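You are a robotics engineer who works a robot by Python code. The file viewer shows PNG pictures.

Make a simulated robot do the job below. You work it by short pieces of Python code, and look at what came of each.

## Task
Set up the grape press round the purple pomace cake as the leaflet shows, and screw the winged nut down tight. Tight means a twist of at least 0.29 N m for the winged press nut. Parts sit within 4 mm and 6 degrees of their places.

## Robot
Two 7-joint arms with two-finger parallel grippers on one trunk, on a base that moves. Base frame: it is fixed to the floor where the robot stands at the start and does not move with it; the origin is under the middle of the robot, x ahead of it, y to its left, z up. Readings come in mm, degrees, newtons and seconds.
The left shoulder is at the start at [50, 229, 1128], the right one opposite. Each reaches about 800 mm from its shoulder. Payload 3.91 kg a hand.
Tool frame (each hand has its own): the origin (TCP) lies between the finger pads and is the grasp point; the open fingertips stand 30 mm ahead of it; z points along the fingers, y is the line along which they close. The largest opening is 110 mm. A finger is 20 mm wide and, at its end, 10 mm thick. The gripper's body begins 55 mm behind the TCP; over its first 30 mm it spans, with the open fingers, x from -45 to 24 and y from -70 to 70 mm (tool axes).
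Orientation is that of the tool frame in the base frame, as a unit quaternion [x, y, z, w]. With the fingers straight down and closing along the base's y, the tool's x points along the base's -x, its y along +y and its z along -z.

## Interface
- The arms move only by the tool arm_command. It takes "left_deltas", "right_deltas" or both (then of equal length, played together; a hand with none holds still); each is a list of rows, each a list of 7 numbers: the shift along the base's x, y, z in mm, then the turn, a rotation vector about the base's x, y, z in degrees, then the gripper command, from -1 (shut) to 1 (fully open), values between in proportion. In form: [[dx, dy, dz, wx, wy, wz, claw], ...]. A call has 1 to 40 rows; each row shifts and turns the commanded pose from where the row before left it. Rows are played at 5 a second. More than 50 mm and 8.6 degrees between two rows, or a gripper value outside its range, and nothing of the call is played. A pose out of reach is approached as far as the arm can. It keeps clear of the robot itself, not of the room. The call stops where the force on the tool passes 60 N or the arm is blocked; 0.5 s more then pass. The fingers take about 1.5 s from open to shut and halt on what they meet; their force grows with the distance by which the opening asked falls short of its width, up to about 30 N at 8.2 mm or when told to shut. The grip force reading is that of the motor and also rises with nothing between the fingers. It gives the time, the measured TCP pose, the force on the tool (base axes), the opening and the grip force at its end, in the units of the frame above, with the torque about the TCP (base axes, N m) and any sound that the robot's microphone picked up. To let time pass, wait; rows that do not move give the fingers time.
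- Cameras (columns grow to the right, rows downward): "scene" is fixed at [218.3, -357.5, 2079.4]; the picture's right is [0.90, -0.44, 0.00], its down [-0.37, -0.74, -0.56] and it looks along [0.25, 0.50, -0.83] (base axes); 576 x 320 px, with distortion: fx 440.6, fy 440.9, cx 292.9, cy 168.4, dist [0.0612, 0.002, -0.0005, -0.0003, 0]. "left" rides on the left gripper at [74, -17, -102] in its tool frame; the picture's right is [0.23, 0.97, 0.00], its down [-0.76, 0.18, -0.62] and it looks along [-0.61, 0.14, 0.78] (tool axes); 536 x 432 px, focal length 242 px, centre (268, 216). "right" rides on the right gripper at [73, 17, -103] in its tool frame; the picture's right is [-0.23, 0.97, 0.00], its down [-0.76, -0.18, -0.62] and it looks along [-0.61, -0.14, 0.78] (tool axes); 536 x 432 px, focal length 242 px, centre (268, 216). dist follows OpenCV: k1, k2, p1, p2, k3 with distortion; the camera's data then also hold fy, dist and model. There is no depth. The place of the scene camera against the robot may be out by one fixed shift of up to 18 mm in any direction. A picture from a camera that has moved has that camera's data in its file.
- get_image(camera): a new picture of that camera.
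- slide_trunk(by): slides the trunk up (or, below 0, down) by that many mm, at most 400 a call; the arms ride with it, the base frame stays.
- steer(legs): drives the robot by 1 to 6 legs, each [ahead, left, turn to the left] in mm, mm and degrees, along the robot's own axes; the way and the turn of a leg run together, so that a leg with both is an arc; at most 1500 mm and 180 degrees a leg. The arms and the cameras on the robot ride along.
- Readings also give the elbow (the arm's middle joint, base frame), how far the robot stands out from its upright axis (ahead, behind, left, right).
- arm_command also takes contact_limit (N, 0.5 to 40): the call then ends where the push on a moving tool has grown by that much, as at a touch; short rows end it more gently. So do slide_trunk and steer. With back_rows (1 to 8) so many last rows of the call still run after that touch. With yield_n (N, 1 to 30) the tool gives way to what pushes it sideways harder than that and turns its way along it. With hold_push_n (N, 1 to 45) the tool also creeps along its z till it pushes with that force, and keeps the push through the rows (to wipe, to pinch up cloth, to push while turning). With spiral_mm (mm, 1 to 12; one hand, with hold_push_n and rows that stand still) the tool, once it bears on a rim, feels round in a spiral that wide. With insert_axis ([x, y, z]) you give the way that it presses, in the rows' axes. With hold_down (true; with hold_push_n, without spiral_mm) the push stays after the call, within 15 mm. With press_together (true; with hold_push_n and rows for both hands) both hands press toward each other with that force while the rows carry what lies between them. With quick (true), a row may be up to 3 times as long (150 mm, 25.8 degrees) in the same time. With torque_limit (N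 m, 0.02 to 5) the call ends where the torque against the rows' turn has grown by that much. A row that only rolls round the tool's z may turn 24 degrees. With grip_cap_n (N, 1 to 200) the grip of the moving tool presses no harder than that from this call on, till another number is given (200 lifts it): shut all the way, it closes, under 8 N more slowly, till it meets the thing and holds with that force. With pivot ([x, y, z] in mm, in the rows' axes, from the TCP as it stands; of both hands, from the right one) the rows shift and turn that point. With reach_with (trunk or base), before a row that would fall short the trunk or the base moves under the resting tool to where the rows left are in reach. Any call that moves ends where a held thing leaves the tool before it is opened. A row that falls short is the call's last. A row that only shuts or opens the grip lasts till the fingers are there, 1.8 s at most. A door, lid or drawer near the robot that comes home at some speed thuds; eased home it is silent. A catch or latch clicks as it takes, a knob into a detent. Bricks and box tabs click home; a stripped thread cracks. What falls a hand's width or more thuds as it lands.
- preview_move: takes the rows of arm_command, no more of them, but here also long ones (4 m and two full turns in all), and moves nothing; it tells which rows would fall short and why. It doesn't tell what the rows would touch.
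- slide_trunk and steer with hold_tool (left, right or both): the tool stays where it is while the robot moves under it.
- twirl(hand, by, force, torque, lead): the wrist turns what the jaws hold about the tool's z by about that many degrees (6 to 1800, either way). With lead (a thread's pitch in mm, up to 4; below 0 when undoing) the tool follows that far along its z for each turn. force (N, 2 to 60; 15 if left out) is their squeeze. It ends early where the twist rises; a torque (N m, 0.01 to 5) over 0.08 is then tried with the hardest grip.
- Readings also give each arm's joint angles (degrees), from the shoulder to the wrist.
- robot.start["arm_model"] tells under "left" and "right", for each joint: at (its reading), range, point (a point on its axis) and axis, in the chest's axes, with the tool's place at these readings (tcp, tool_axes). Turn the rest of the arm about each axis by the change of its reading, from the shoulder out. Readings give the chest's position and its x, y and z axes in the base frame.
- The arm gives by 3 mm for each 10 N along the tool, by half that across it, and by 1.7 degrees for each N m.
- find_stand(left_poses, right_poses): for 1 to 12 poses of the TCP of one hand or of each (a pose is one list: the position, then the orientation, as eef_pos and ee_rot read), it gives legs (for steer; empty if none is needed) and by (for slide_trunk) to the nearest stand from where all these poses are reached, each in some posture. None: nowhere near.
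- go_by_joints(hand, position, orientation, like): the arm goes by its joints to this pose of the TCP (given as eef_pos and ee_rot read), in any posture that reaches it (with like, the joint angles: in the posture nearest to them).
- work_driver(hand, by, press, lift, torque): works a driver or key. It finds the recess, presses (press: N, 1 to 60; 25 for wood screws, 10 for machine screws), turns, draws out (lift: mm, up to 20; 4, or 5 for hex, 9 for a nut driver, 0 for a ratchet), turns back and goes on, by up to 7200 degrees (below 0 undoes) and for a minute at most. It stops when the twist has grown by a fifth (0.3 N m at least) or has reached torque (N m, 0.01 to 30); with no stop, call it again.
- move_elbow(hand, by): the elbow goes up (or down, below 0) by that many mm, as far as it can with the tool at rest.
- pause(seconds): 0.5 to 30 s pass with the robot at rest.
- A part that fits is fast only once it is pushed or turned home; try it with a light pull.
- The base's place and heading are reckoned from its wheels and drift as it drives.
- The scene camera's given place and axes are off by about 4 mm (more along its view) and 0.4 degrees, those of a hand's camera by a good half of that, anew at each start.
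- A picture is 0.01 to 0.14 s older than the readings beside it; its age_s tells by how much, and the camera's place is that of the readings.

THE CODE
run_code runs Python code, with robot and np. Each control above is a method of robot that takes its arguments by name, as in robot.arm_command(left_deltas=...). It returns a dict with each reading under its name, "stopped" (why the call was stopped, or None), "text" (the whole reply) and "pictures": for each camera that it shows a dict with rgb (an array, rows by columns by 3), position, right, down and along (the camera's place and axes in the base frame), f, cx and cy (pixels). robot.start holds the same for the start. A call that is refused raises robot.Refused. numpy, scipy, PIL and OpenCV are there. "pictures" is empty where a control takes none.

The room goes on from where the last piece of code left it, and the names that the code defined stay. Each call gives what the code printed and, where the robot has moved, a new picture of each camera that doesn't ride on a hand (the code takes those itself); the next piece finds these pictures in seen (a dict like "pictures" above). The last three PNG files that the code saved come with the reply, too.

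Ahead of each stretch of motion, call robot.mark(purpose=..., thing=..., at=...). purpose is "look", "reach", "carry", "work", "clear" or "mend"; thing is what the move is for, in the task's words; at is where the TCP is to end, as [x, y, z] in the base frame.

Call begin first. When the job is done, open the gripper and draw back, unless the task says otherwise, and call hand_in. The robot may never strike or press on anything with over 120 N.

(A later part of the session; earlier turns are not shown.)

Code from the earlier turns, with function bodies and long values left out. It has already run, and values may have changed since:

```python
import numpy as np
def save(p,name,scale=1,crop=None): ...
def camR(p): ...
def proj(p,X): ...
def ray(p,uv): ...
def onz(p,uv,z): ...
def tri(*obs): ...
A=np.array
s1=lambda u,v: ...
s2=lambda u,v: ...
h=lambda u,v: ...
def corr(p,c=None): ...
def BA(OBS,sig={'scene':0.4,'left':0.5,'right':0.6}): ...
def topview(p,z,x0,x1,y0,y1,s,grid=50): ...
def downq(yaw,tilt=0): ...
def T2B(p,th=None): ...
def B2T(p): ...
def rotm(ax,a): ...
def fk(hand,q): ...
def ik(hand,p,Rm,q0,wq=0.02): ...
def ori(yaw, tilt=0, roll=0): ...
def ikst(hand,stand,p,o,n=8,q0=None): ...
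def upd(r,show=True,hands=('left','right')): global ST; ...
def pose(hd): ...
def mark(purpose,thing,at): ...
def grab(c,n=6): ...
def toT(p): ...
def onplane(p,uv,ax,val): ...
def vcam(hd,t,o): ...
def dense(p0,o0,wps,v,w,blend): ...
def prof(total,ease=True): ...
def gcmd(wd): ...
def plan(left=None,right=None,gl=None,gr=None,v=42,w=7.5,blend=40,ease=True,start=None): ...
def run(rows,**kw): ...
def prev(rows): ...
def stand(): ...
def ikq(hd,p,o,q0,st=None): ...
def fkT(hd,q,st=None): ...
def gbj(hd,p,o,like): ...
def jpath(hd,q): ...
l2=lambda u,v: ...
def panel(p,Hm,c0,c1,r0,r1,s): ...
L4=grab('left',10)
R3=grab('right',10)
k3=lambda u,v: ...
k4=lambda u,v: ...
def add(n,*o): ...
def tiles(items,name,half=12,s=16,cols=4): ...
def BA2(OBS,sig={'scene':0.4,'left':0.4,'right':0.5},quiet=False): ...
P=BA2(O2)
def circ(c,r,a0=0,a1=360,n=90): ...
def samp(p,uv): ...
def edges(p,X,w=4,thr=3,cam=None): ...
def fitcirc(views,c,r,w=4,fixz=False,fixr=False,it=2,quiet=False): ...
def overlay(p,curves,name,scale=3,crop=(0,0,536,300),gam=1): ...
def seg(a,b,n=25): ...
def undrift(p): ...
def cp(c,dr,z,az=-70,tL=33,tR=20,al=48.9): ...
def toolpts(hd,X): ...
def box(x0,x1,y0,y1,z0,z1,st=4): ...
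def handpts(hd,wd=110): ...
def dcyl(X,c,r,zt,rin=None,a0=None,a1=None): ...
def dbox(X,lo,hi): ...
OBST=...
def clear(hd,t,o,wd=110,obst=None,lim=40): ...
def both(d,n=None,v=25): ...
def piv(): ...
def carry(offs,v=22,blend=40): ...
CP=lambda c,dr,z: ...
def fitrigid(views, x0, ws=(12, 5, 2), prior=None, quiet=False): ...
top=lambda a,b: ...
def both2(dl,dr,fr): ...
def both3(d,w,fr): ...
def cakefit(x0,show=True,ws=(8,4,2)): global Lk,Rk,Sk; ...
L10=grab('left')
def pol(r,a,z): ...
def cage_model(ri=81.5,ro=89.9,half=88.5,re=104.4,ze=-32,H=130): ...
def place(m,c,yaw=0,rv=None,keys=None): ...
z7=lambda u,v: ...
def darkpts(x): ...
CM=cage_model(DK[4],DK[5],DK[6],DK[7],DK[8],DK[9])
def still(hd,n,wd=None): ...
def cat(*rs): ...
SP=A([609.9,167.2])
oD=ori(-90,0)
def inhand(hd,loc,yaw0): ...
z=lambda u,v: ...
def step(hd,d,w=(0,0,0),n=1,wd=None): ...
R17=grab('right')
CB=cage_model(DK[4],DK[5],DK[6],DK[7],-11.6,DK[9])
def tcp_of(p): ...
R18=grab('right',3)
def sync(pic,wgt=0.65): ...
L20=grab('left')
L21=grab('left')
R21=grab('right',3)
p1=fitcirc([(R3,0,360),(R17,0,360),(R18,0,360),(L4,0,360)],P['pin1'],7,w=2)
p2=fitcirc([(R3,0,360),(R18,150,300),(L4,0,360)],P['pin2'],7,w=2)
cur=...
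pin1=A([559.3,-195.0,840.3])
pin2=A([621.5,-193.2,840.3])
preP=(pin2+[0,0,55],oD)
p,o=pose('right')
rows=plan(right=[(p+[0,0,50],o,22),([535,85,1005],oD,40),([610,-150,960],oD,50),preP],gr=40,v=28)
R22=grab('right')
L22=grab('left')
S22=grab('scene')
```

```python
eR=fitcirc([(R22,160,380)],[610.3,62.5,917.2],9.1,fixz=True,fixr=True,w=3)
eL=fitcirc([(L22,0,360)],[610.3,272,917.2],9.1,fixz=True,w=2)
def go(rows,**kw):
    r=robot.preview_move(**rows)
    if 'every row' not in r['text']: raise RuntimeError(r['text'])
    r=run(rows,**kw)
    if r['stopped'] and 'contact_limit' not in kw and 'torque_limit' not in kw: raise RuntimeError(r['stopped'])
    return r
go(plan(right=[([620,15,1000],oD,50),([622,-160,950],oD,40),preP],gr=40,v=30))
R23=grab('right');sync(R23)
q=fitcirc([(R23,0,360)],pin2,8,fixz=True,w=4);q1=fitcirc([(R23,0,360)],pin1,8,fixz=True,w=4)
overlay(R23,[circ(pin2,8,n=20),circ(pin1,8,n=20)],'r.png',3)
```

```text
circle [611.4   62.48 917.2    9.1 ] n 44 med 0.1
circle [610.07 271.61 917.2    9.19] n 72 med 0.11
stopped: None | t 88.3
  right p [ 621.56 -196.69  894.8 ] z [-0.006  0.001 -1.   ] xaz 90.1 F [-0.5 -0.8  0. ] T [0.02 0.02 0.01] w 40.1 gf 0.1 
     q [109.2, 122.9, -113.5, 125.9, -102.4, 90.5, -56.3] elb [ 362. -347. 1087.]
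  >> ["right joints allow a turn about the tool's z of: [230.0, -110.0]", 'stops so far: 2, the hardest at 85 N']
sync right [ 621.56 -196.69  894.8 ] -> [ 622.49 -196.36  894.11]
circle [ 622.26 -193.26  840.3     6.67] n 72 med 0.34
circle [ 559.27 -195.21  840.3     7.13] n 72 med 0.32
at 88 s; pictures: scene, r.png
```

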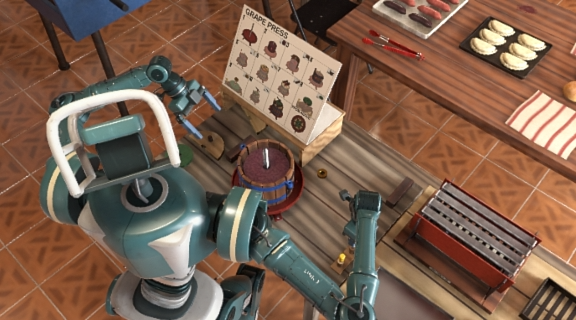

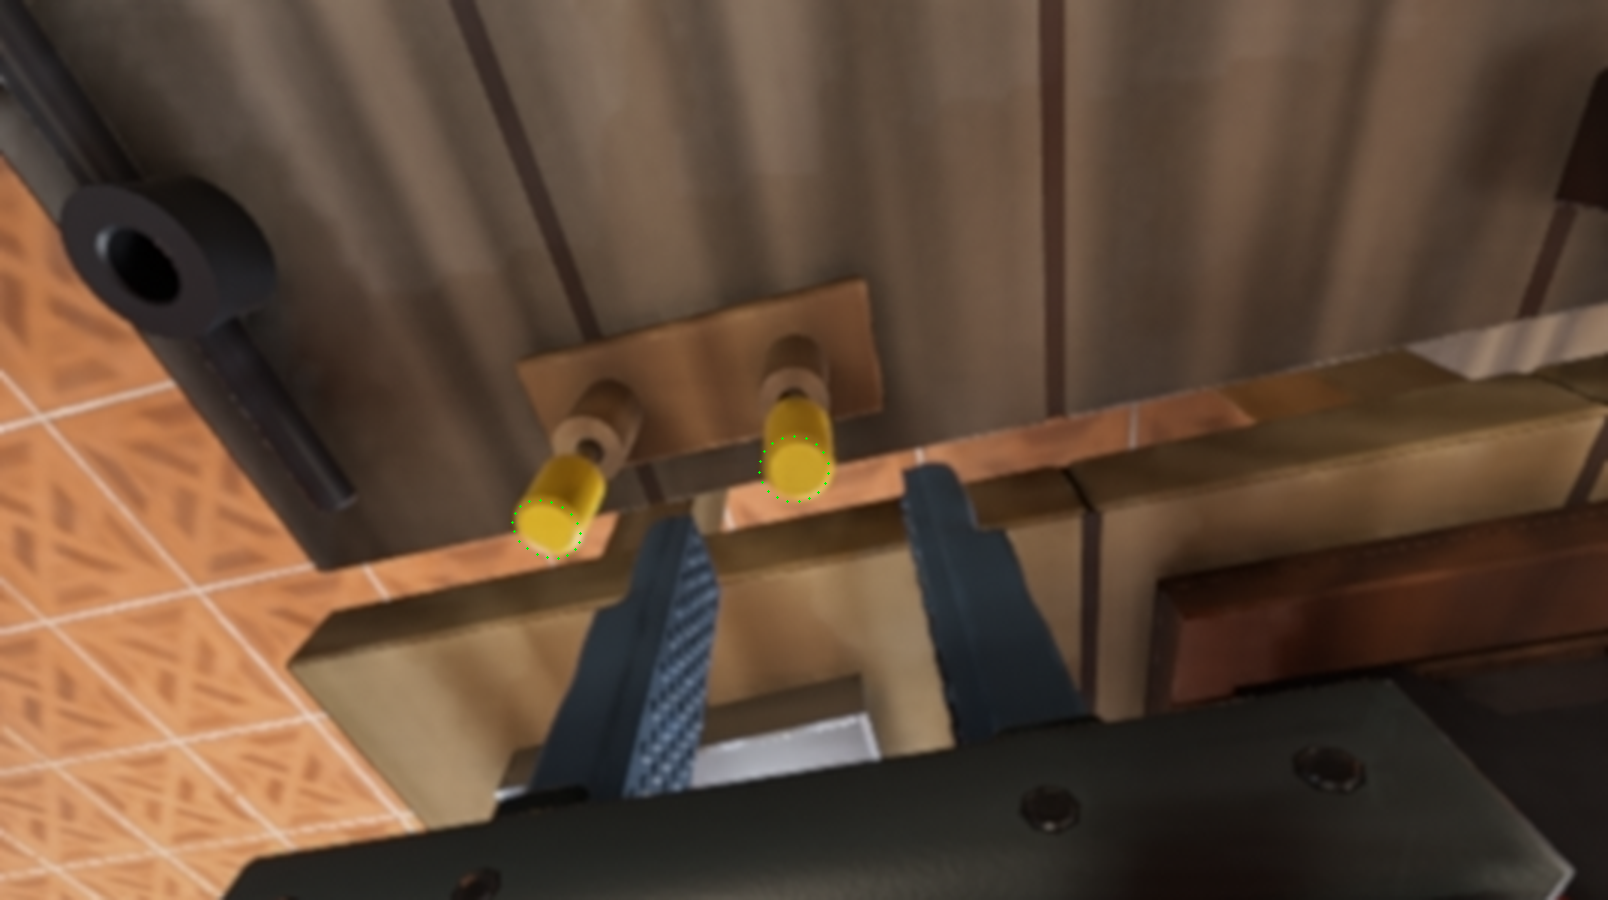

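```python
gP=A([622.0,-193.2,848.3])
go(cat(plan(right=[(gP+[0,0,25],oD,8),(gP,oD)],v=14,gr=34),still('right',1),still('right',1,0)))
R24=grab('right',3);sync(R24)
EYR=A([610.9,62.5,917.2]);EYL=A([610.2,271.7,917.2])
mark('carry','cage pin',EYR+[0,0,35])
p,o=pose('right'); zgrip=p[2]
go(cat(plan(right=[(p+[0,0,42],o)],v=11,ease=False),plan(right=[([626,-150,985],oD,60),([615,30,1022],oD,25),(EYR+[0,0,95],oD)],v=30,start={'right':(p+[0,0,42],o)})))
R25=grab('right');L25=grab('left');S25=grab('scene');sync(R25)
p,o=pose('right')
cur=[circ(EYR,9.1,n=20),toolpts('right',seg([0,0,35],[0,0,85],8))]
overlay(R25,cur,'r.png',10,(215,85,325,195));overlay(L25,cur,'l.png',10,(170,150,280,250));save(R24,'r0.png',6,(215,85,325,195))
```

```text
stopped: None | t 90.7
  right p [ 620.55 -190.81  848.3 ] z [-0.001 -0.003 -1.   ] xaz 90.1 F [-2.6 -0.7  0.9] T [-0.03  0.18 -0.01] w 14.7 gf 29.8 
     q [108.8, 121.7, -122.7, 124.2, -107.6, 82.2, -54.7] elb [ 369. -349. 1089.]
  >> ["right joints allow a turn about the tool's z of: [240.0, -120.0]", 'stops so far: 2, the hardest at 85 N']
sync right [ 620.55 -190.81  848.3 ] -> [ 620.26 -191.9   849.2 ]
stopped: None | t 94.5
  right p [ 611.28   63.16 1012.1 ] z [ 0.003 -0.001 -1.   ] xaz 90.1 F [-0.1 -0.6  0.2] T [ 0.03 -0.01  0.04] w 14.7 gf 30.2 
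     q [106.8, 70.4, -95.9, 132.8, -79.3, 93.6, 1.1] elb [ 599. -232. 1180.]
  >> ["right joints allow a turn about the tool's z of: [170.0, -170.0]", 'stops so far: 2, the hardest at 85 N']
sync right [ 611.28   63.16 1012.1 ] -> [ 611.74   64.01 1012.26]
at 95 s; pictures: scene, r.png, l.png, r0.png
```

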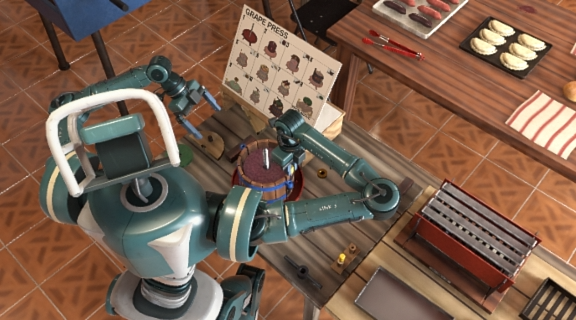

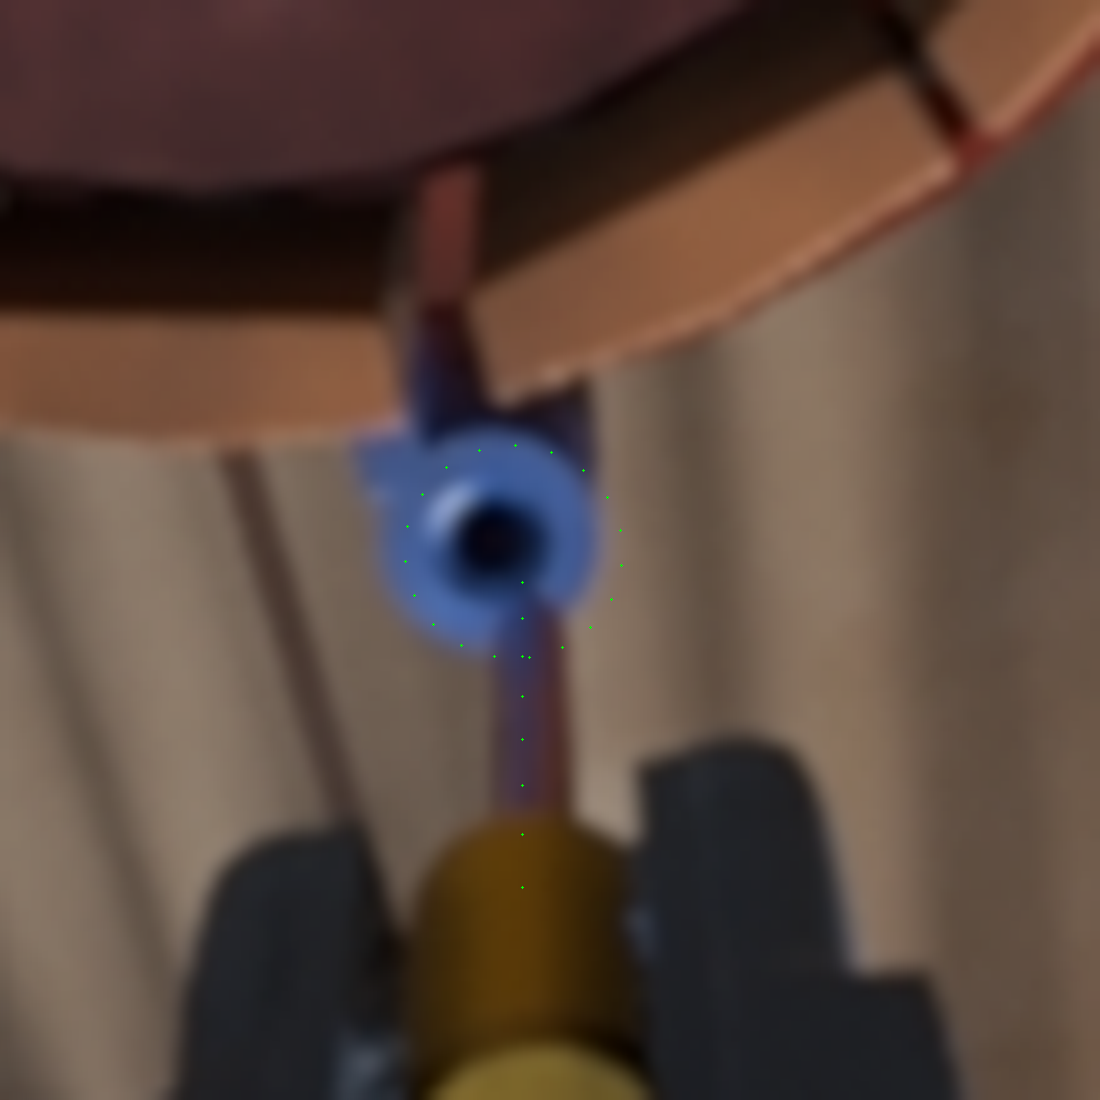

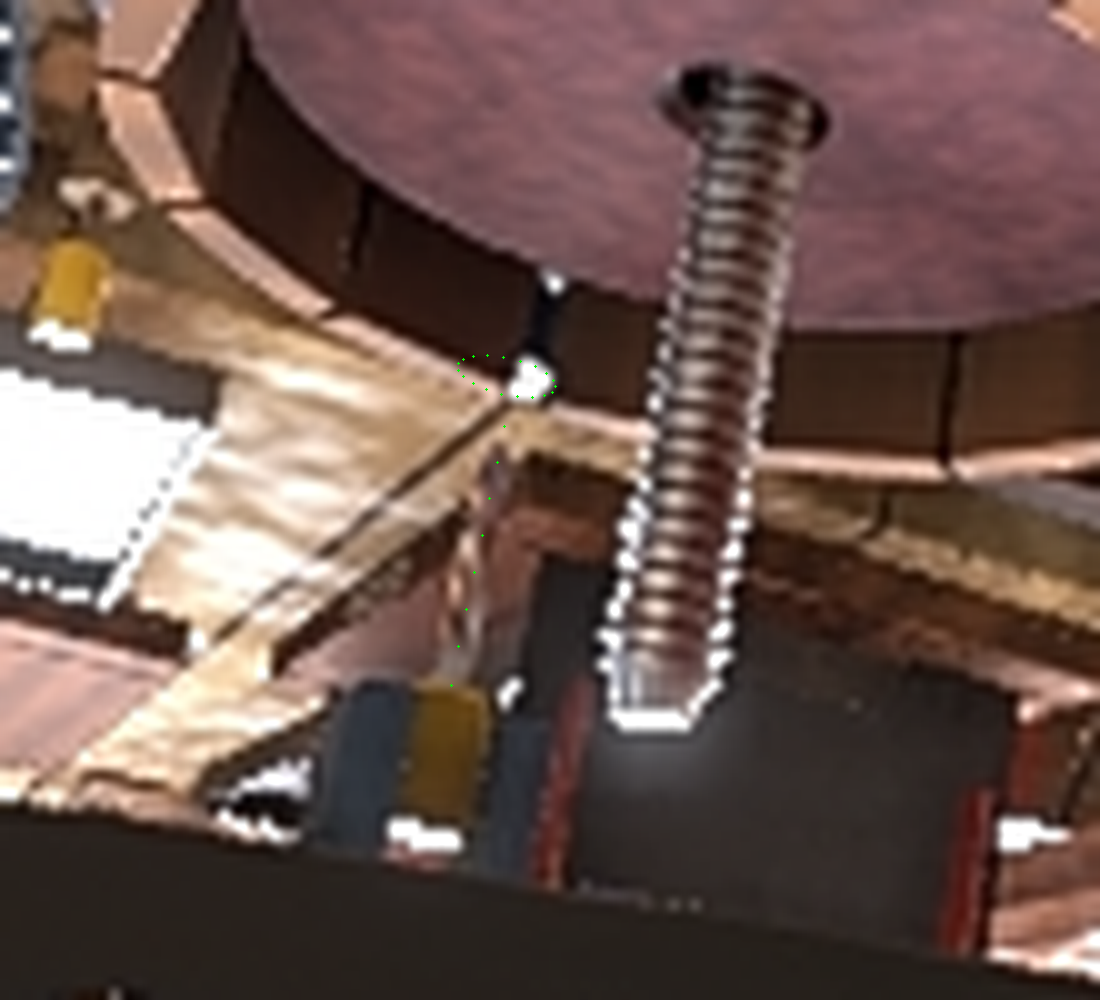

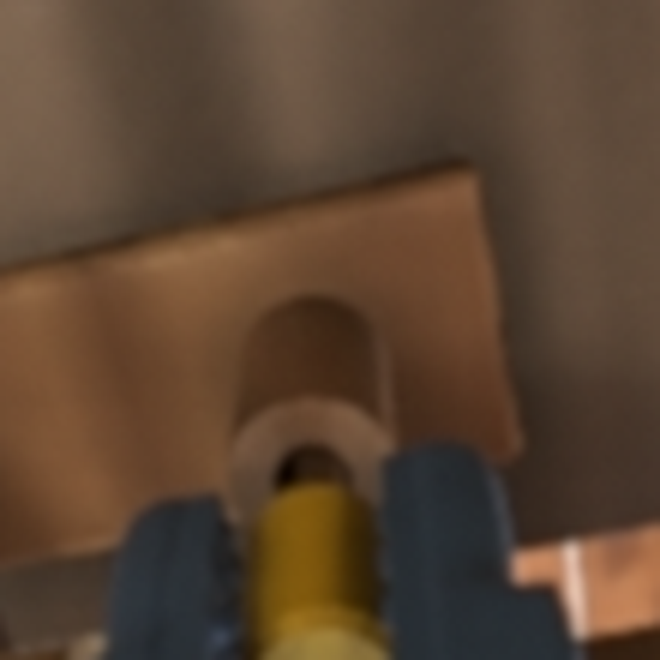

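```python
tipR=A([215+53.0,85+59.6]);tipL=A([170+50.0,150+44.8])
t3=tri((corr(R25),tipR),(corr(L25),tipL));print(t3)
tip=onz(corr(R25),tipR,t3[0][2]); ey=fitcirc([(R25,0,360)],EYR,9.1,fixz=True,w=4)
sh=onz(corr(R25),A([215+53.5,85+113.5]),1012.2-8.5)
print('tip',tip,'eye',ey,'knob top',sh)
d=ey[:2]-tip[:2];print(d)
assert np.linalg.norm(d)<5
p,o=pose('right'); dd=A([*d,0])
r=go(plan(right=[(p+dd+[0,0,-6],o,1),(p+dd+[0,0,-62],o)],v=3.5,ease=False),contact_limit=5)
R26=grab('right');L26=grab('left');sync(R26)
save(R26,'r.png',7,(195,65,345,215));save(L26,'l.png',10,(170,140,280,240))
```

```text
(array([612.27,  64.25, 931.55]), [array([-0.4,  0.3]), array([ 0.2, -0. ])])
circle [611.55  64.33 917.2    7.17] n 72 med 0.34
tip [612.67  64.44 931.55] eye [611.55  64.33 917.2    7.17] knob top [ 612.25   62.9  1003.7 ]
[-1.12 -0.1 ]
stopped: None | t 98.5
  right p [610.67  63.51 951.9 ] z [ 0.003 -0.001 -1.   ] xaz 89.6 F [-1.   0.8  1.6] T [0.02 0.01 0.01] w 14.7 gf 29.6 
     q [101.7, 71.0, -103.5, 134.3, -89.2, 85.6, 2.0] elb [ 597. -236. 1162.]
  >> ["right joints allow a turn about the tool's z of: [170.0, -170.0]", 'stops so far: 2, the hardest at 85 N']
sync right [610.67  63.51 951.9 ] -> [610.46  62.84 951.3 ]
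at 99 s; pictures: scene, r.png, l.png
```

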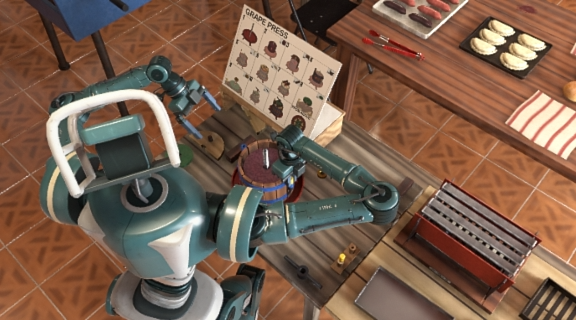

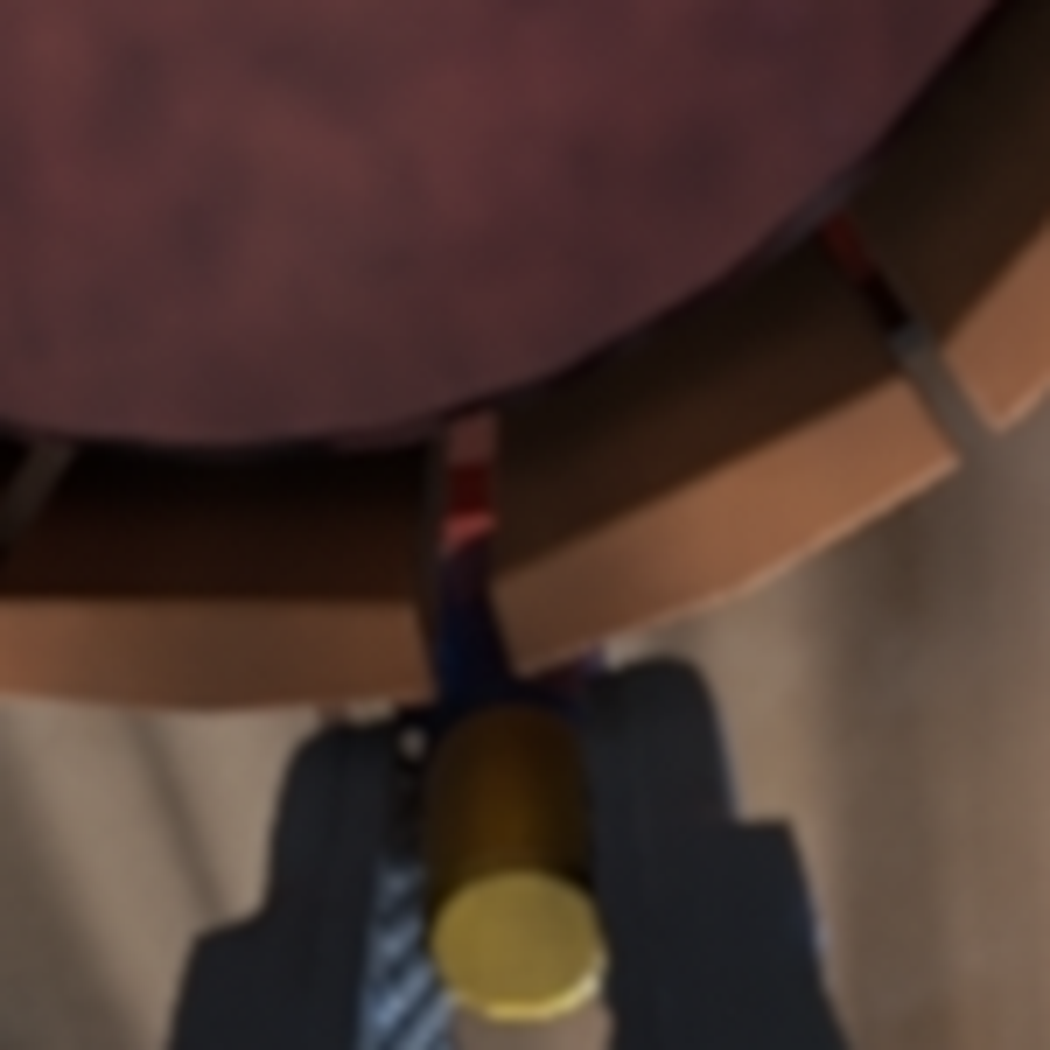

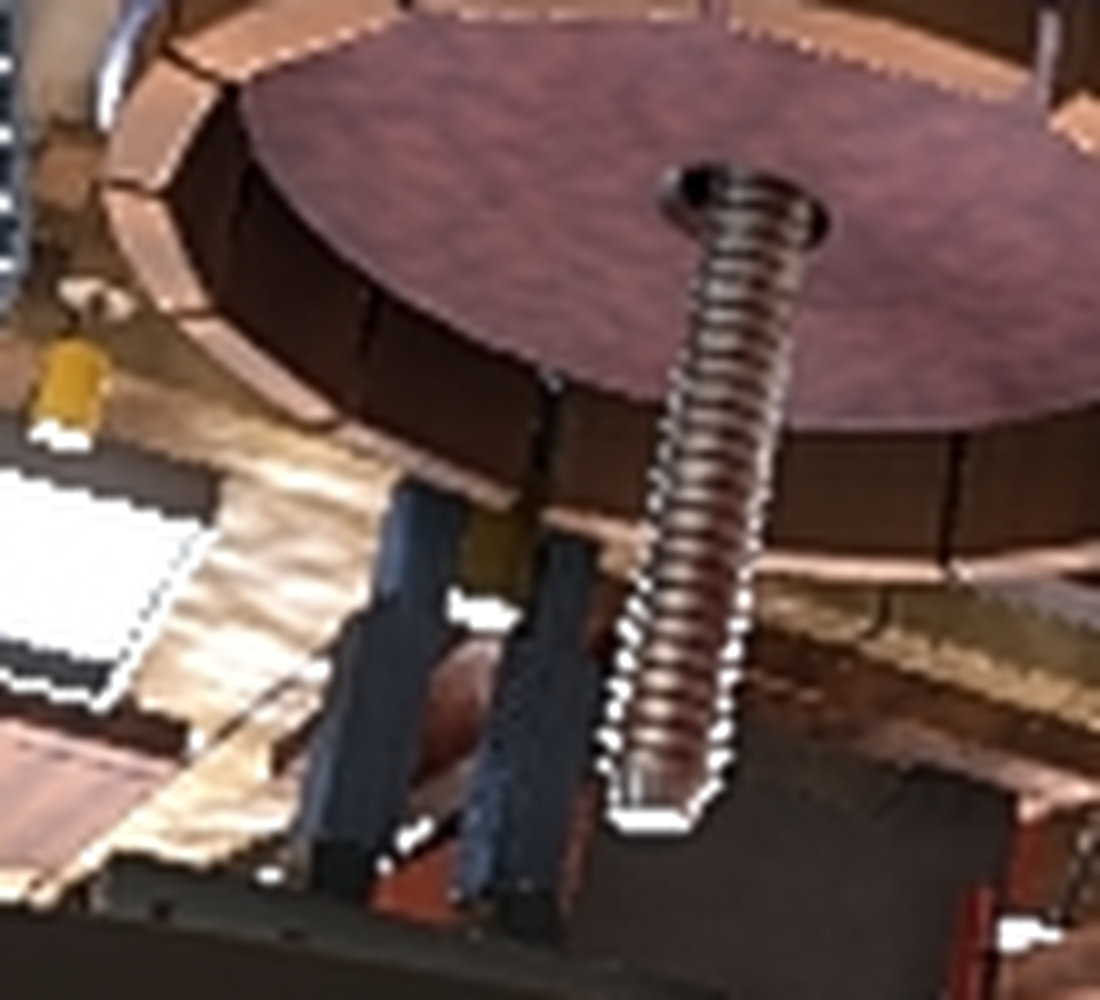

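```python
mark('work','cage pin',EYR+[0,0,33])
r=go(step('right',[0,0,-2.4],n=2),contact_limit=4)
mark('clear','cage pin',EYR+[0,-15,75])
go(still('right',1,36))
p,o=pose('right'); preP1=(pin1+[0,0,55],oD); obsL2=([535,440,1035],ori(-68,35))
mark('reach','cage pin',pin1+[0,0,8])
go(plan(right=[(p+[3,-3,36],o,15),([625,-30,985],oD,50),([590,-170,950],oD,40),preP1],left=[obsL2],gr=40,v=28))
R27=grab('right');L27=grab('left');S27=grab('scene',10);sync(R27)
q1=fitcirc([(R27,0,360)],pin1,7,fixz=True,w=4)
overlay(R27,[circ(pin1,8,n=20)],'r.png',2);save(L27,'l.png',3,(0,0,536,300));save(S27,'s.png',14,(225,130,310,210))
```

```text
stopped: stopped in row 2 (right hand): the force on the tool changed by as much as was asked; the commanded pose now lies on the row's line, as far along as the tool got | t 99.6
  right p [610.57  63.55 951.9 ] z [ 0.003 -0.001 -1.   ] xaz 89.6 F [0.1 0.1 0.4] T [-0.03  0.01 -0.03] w 14.7 gf 29.9 
     q [101.6, 71.0, -103.4, 134.3, -89.2, 85.7, 2.0] elb [ 599. -237. 1165.]
  >> ["right joints allow a turn about the tool's z of: [170.0, -170.0]", 'stops so far: 2, the hardest at 85 N', "stopped in row 2 (right hand): the force on the tool changed by as much as was asked; the commanded pose now lies on the row's line, as far along as the tool got"]
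stopped: None | t 100.3
  right p [610.57  63.55 951.9 ] z [ 0.001 -0.002 -1.   ] xaz 89.6 F [ 0.3 -0.3 -1.4] T [-0.02  0.02  0.  ] w 35.6 gf 0.1 
     q [101.6, 71.0, -103.4, 134.3, -89.2, 85.7, 2.0] elb [ 599. -237. 1165.]
  >> ["right joints allow a turn about the tool's z of: [170.0, -170.0]", 'stops so far: 2, the hardest at 85 N']
stopped: None | t 103.6
  left p [ 534.34  439.44 1036.3 ] z [ 0.215 -0.529 -0.821] xaz 112.2 F [-0.3 -0.2  0.2] T [0.   0.01 0.06] w 110.0 gf 0.1 
     q [73.1, 45.1, -59.4, 105.3, 104.9, -83.4, -38.0] elb [ 236.  648. 1087.]
  right p [ 558.04 -194.24  892.7 ] z [ 0.003 -0.001 -1.   ] xaz 90.1 F [-0.3  0.4 -0.3] T [-0.01 -0.03  0.  ] w 39.4 gf 0.1 
     q [101.2, 134.3, -109.7, 137.4, -103.9, 87.8, -56.6] elb [ 297. -342. 1100.]
  >> ["left joints allow a turn about the tool's z of: [130.0, -220.0]", "right joints allow a turn about the tool's z of: [240.0, -110.0]", 'stops so far: 2, the hardest at 85 N']
sync right [ 558.04 -194.24  892.7 ] -> [ 558.39 -193.63  893.9 ]
circle [ 559.66 -194.28  840.3     8.26] n 72 med 0.07
at 104 s; pictures: scene, r.png, l.png, s.png
```

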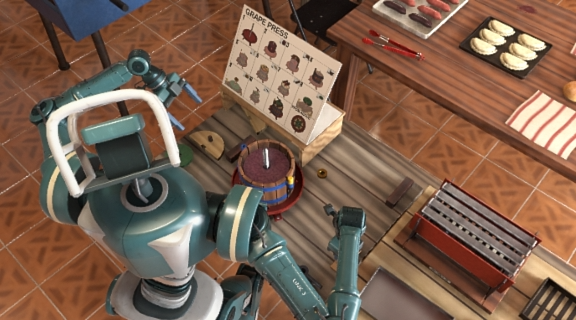

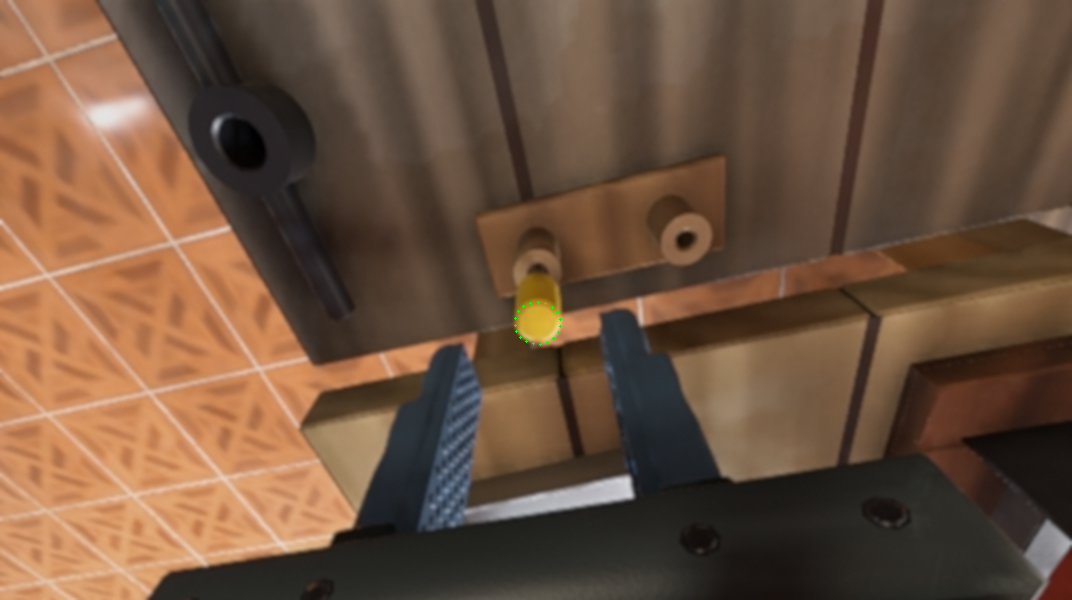

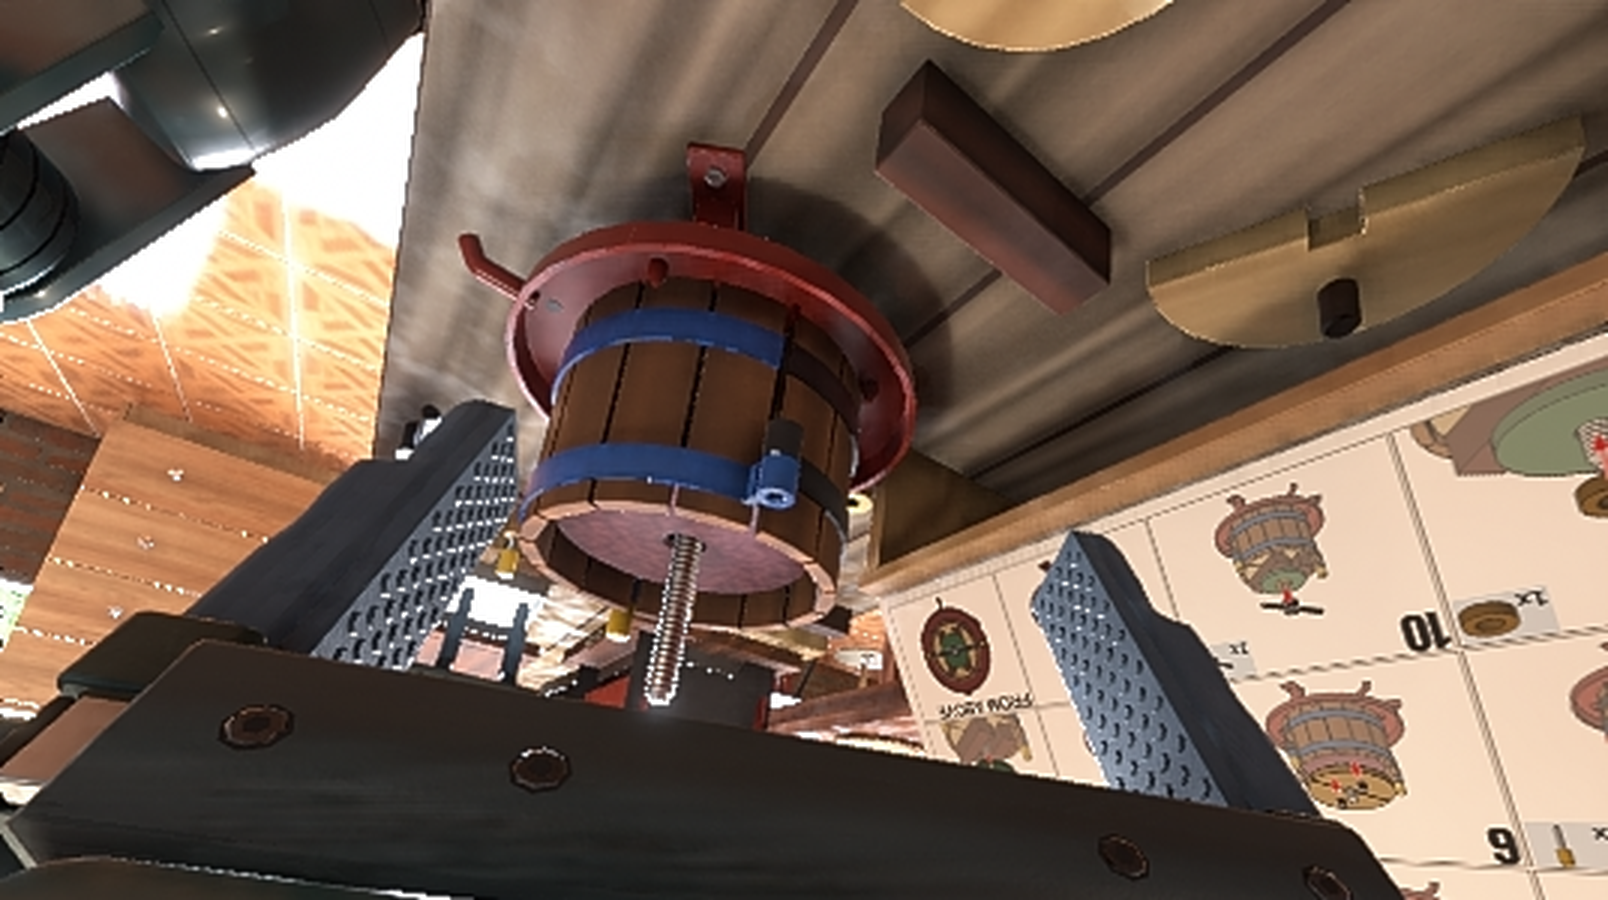

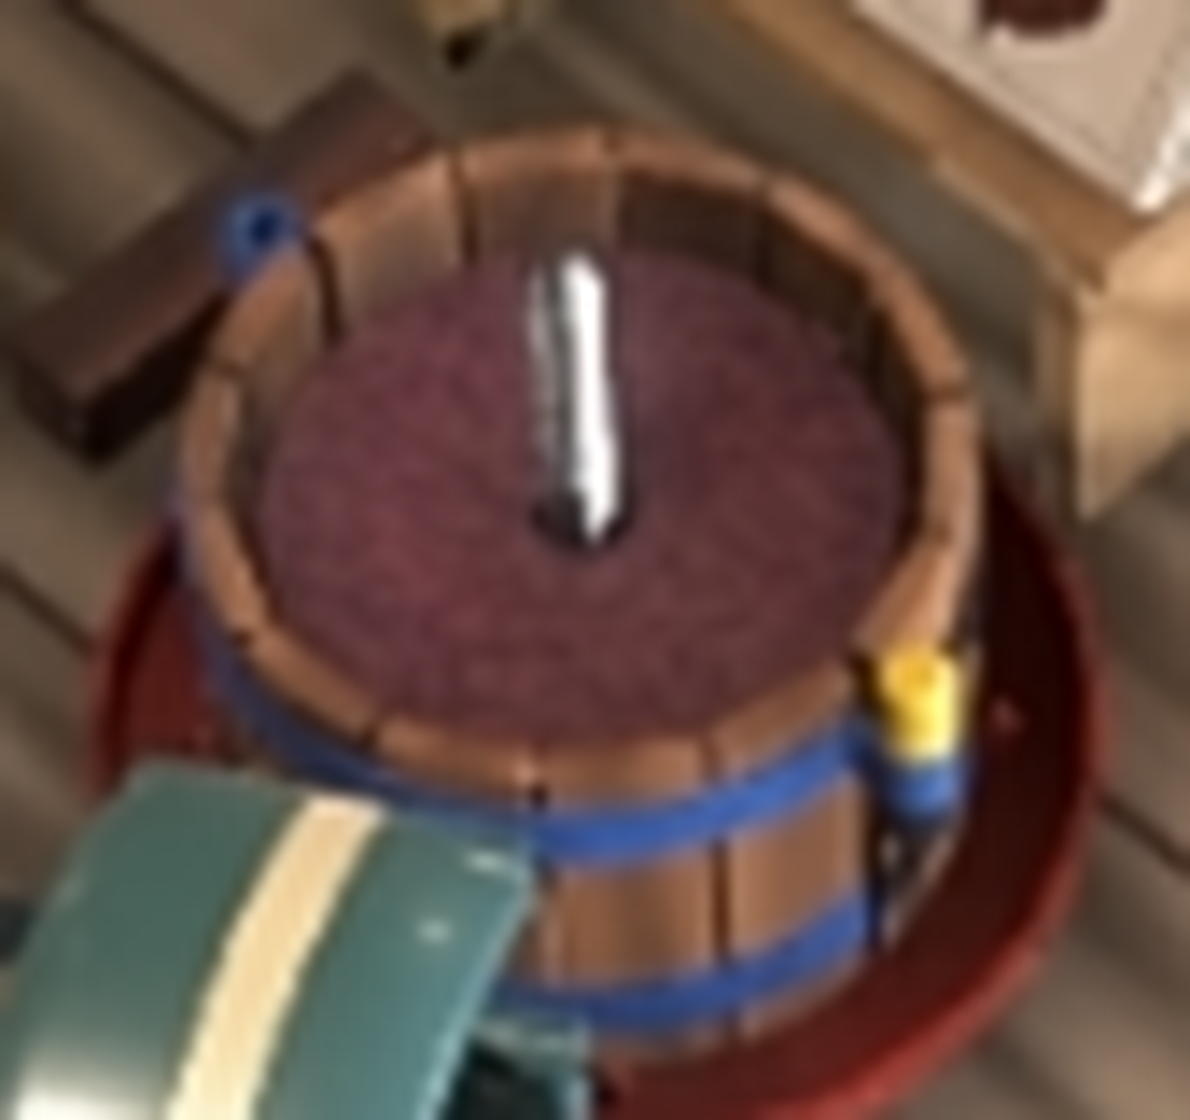

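```python
gP=A([559.5,-194.4,848.3])
go(cat(plan(right=[(gP+[0,0,25],oD,8),(gP,oD)],v=14,gr=34),still('right',1),still('right',1,0)))
R28=grab('right',2);sync(R28)
eL=fitcirc([(L27,0,360)],EYL,9.1,fixz=True,w=2)
mark('carry','cage pin',EYL+[0,0,35])
p,o=pose('right')
rows=plan(right=[([590,-160,975],oD,50),([665,20,1038],oD,70),([665,215,1035],oD,45),(EYL+[8,0,106],oD,8),(EYL+[0.5,-0.5,93],oD)],v=32,start={'right':(p+[0,0,42],o)})
for t,oo in zip(*plan.tr['right']):
    X=t+oo.apply(seg([0,0,0],[0,0,82])); assert OBST['spindle'](X)>30 and dcyl(X,SP,91,929)>10,(t)
go(cat(step('right',[0,0,42],n=4),rows))
R29=grab('right');L29=grab('left');sync(R29)
cur=[circ(EYL,9.1,n=20),toolpts('right',seg([0,0,35],[0,0,81],8))]
overlay(R29,cur,'r.png',10,(215,85,325,195));overlay(L29,cur,'l.png',10,(205,130,315,230))
```

```text
stopped: None | t 106.0
  right p [ 559.89 -195.29  848.8 ] z [-0.001  0.002 -1.   ] xaz 90.1 F [ 0.1 -0.3  0.6] T [ 0.   -0.02  0.  ] w 14.5 gf 30.0 
     q [100.9, 132.7, -119.5, 133.8, -110.2, 79.9, -56.6] elb [ 305. -344. 1098.]
  >> ["right joints allow a turn about the tool's z of: [240.0, -120.0]", 'stops so far: 2, the hardest at 85 N']
sync right [ 559.89 -195.29  848.8 ] -> [ 559.51 -195.75  848.3 ]
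circle [611.72 271.97 917.2    9.  ] n 72 med 0.12
stopped: None | t 111.2
  right p [ 610.41  271.04 1012.2 ] z [-0.001  0.002 -1.   ] xaz 90.1 F [ 0.7 -0.4  0.1] T [ 0.    0.   -0.01] w 14.5 gf 30.1 
     q [100.5, 29.1, -92.3, 104.1, -80.5, 90.3, 13.6] elb [ 663.  -28. 1196.]
  >> ["right joints allow a turn about the tool's z of: [160.0, -180.0]", 'stops so far: 2, the hardest at 85 N']
sync right [ 610.41  271.04 1012.2 ] -> [ 610.56  271.61 1011.48]
at 111 s; pictures: scene, r.png, l.png
```

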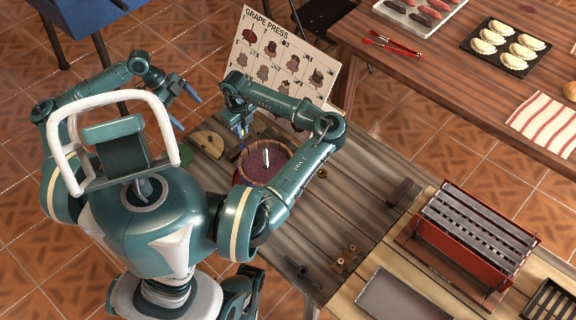

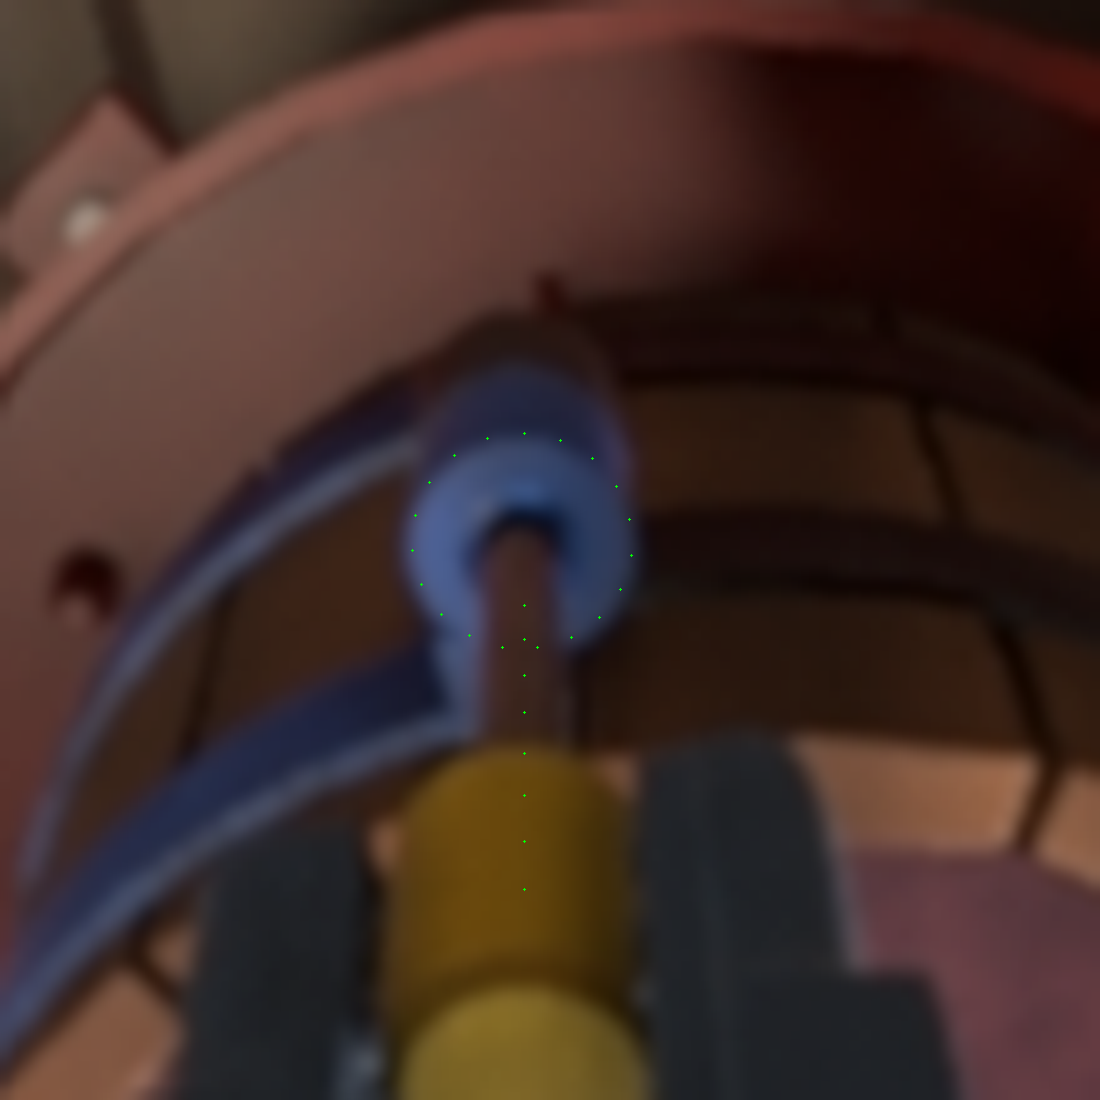

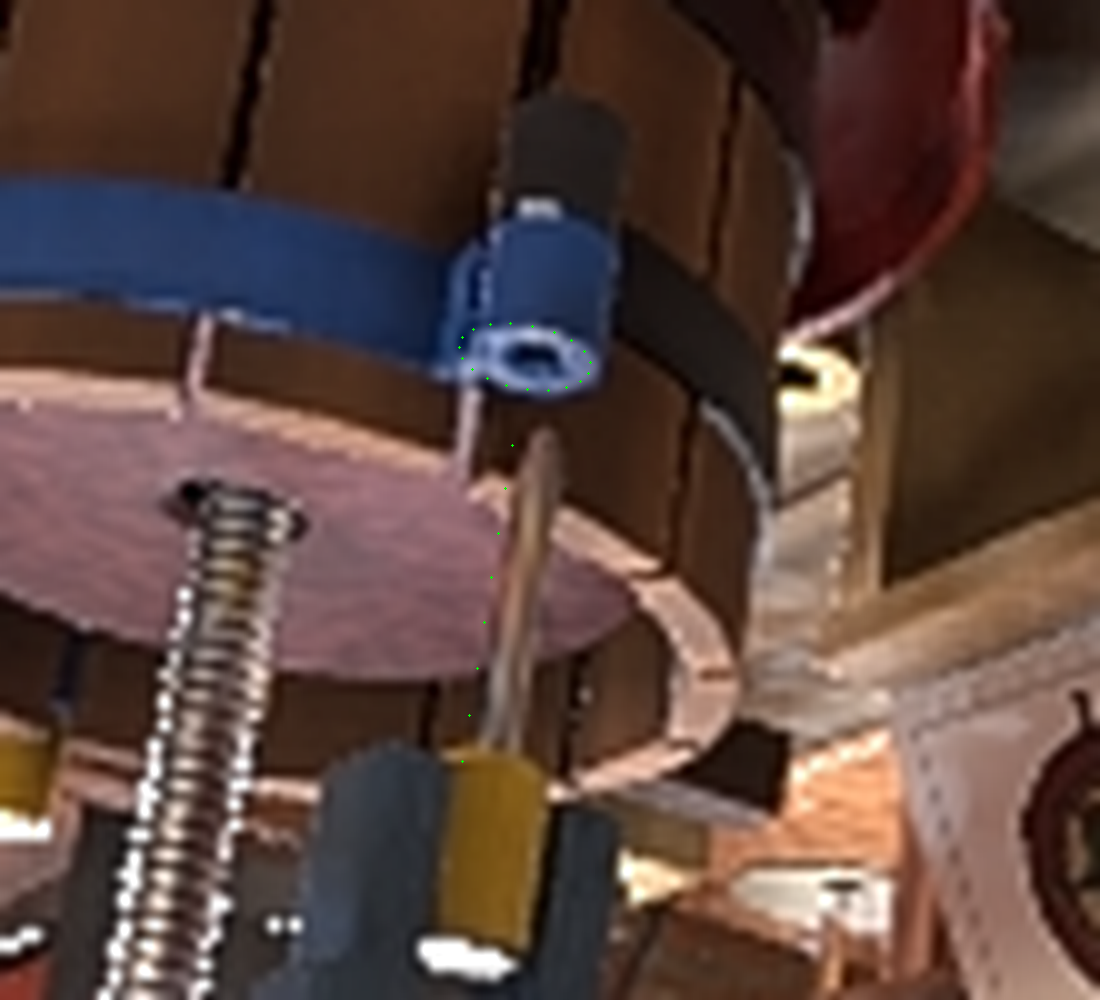

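```python
tipR=A([215+52.0,85+53.6]);tipL=A([205+54.3,130+43.2])
t3=tri((corr(R29),tipR),(corr(L29),tipL));e3=tri((corr(R29),A([215+52.1,85+54.5])),(corr(L29),A([205+53.5,130+36.0])));print(t3,e3)
kb=fitcirc([(R29,0,360)],[610.5,275,1003.5],7.5,fixz=True,w=5)
tip=onz(corr(R29),tipR,t3[0][2]-e3[0][2]+917.2); ey=onz(corr(R29),A([215+52.1,85+54.5]),917.2);print(tip,ey)
d=(ey[:2]-tip[:2]+e3[0][:2]-t3[0][:2])/2;print(d)
assert np.linalg.norm(d)<7
p,o=pose('right'); dd=A([*d,0])
r=go(plan(right=[(p+dd+[0,0,-3],o,1),(p+dd+[0,0,-63],o)],v=3.5,ease=False),contact_limit=5)
R30=grab('right');L30=grab('left');sync(R30)
save(R30,'r.png',7,(195,65,345,215));save(L30,'l.png',10,(205,110,315,210))
```

```text
(array([611.57, 277.31, 930.14]), [array([ 0.2, -0.3]), array([-0.2,  0. ])]) (array([610.73, 272.29, 917.66]), [array([ 0.6, -0.7]), array([-0.5,  0.1])])
circle [ 611.07  273.21 1003.5     7.03] n 72 med 0.11
[611.29 276.95 929.68] [610.1  271.65 917.2 ]
[-1.02 -5.16]
stopped: stopped in row 17 (right hand): the force on the tool changed by as much as was asked; the commanded pose now lies on the row's line, as far along as the tool got | t 115.2
  right p [610.69 264.92 960.5 ] z [-0.001  0.004 -1.   ] xaz 90.1 F [-0.1  1.2  0.1] T [-0.02  0.03 -0.01] w 14.5 gf 30.0 
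     q [95.4, 30.3, -95.5, 106.3, -86.4, 85.8, 14.3] elb [ 666.  -31. 1171.]
  >> ["right joints allow a turn about the tool's z of: [160.0, -180.0]", 'stops so far: 2, the hardest at 85 N', "stopped in row 17 (right hand): the force on the tool changed by as much as was asked; the commanded pose now lies on the row's line, as far along as the tool got"]
sync right [610.69 264.92 960.5 ] -> [611.28 264.97 959.91]
at 115 s; pictures: scene, r.png, l.png
```

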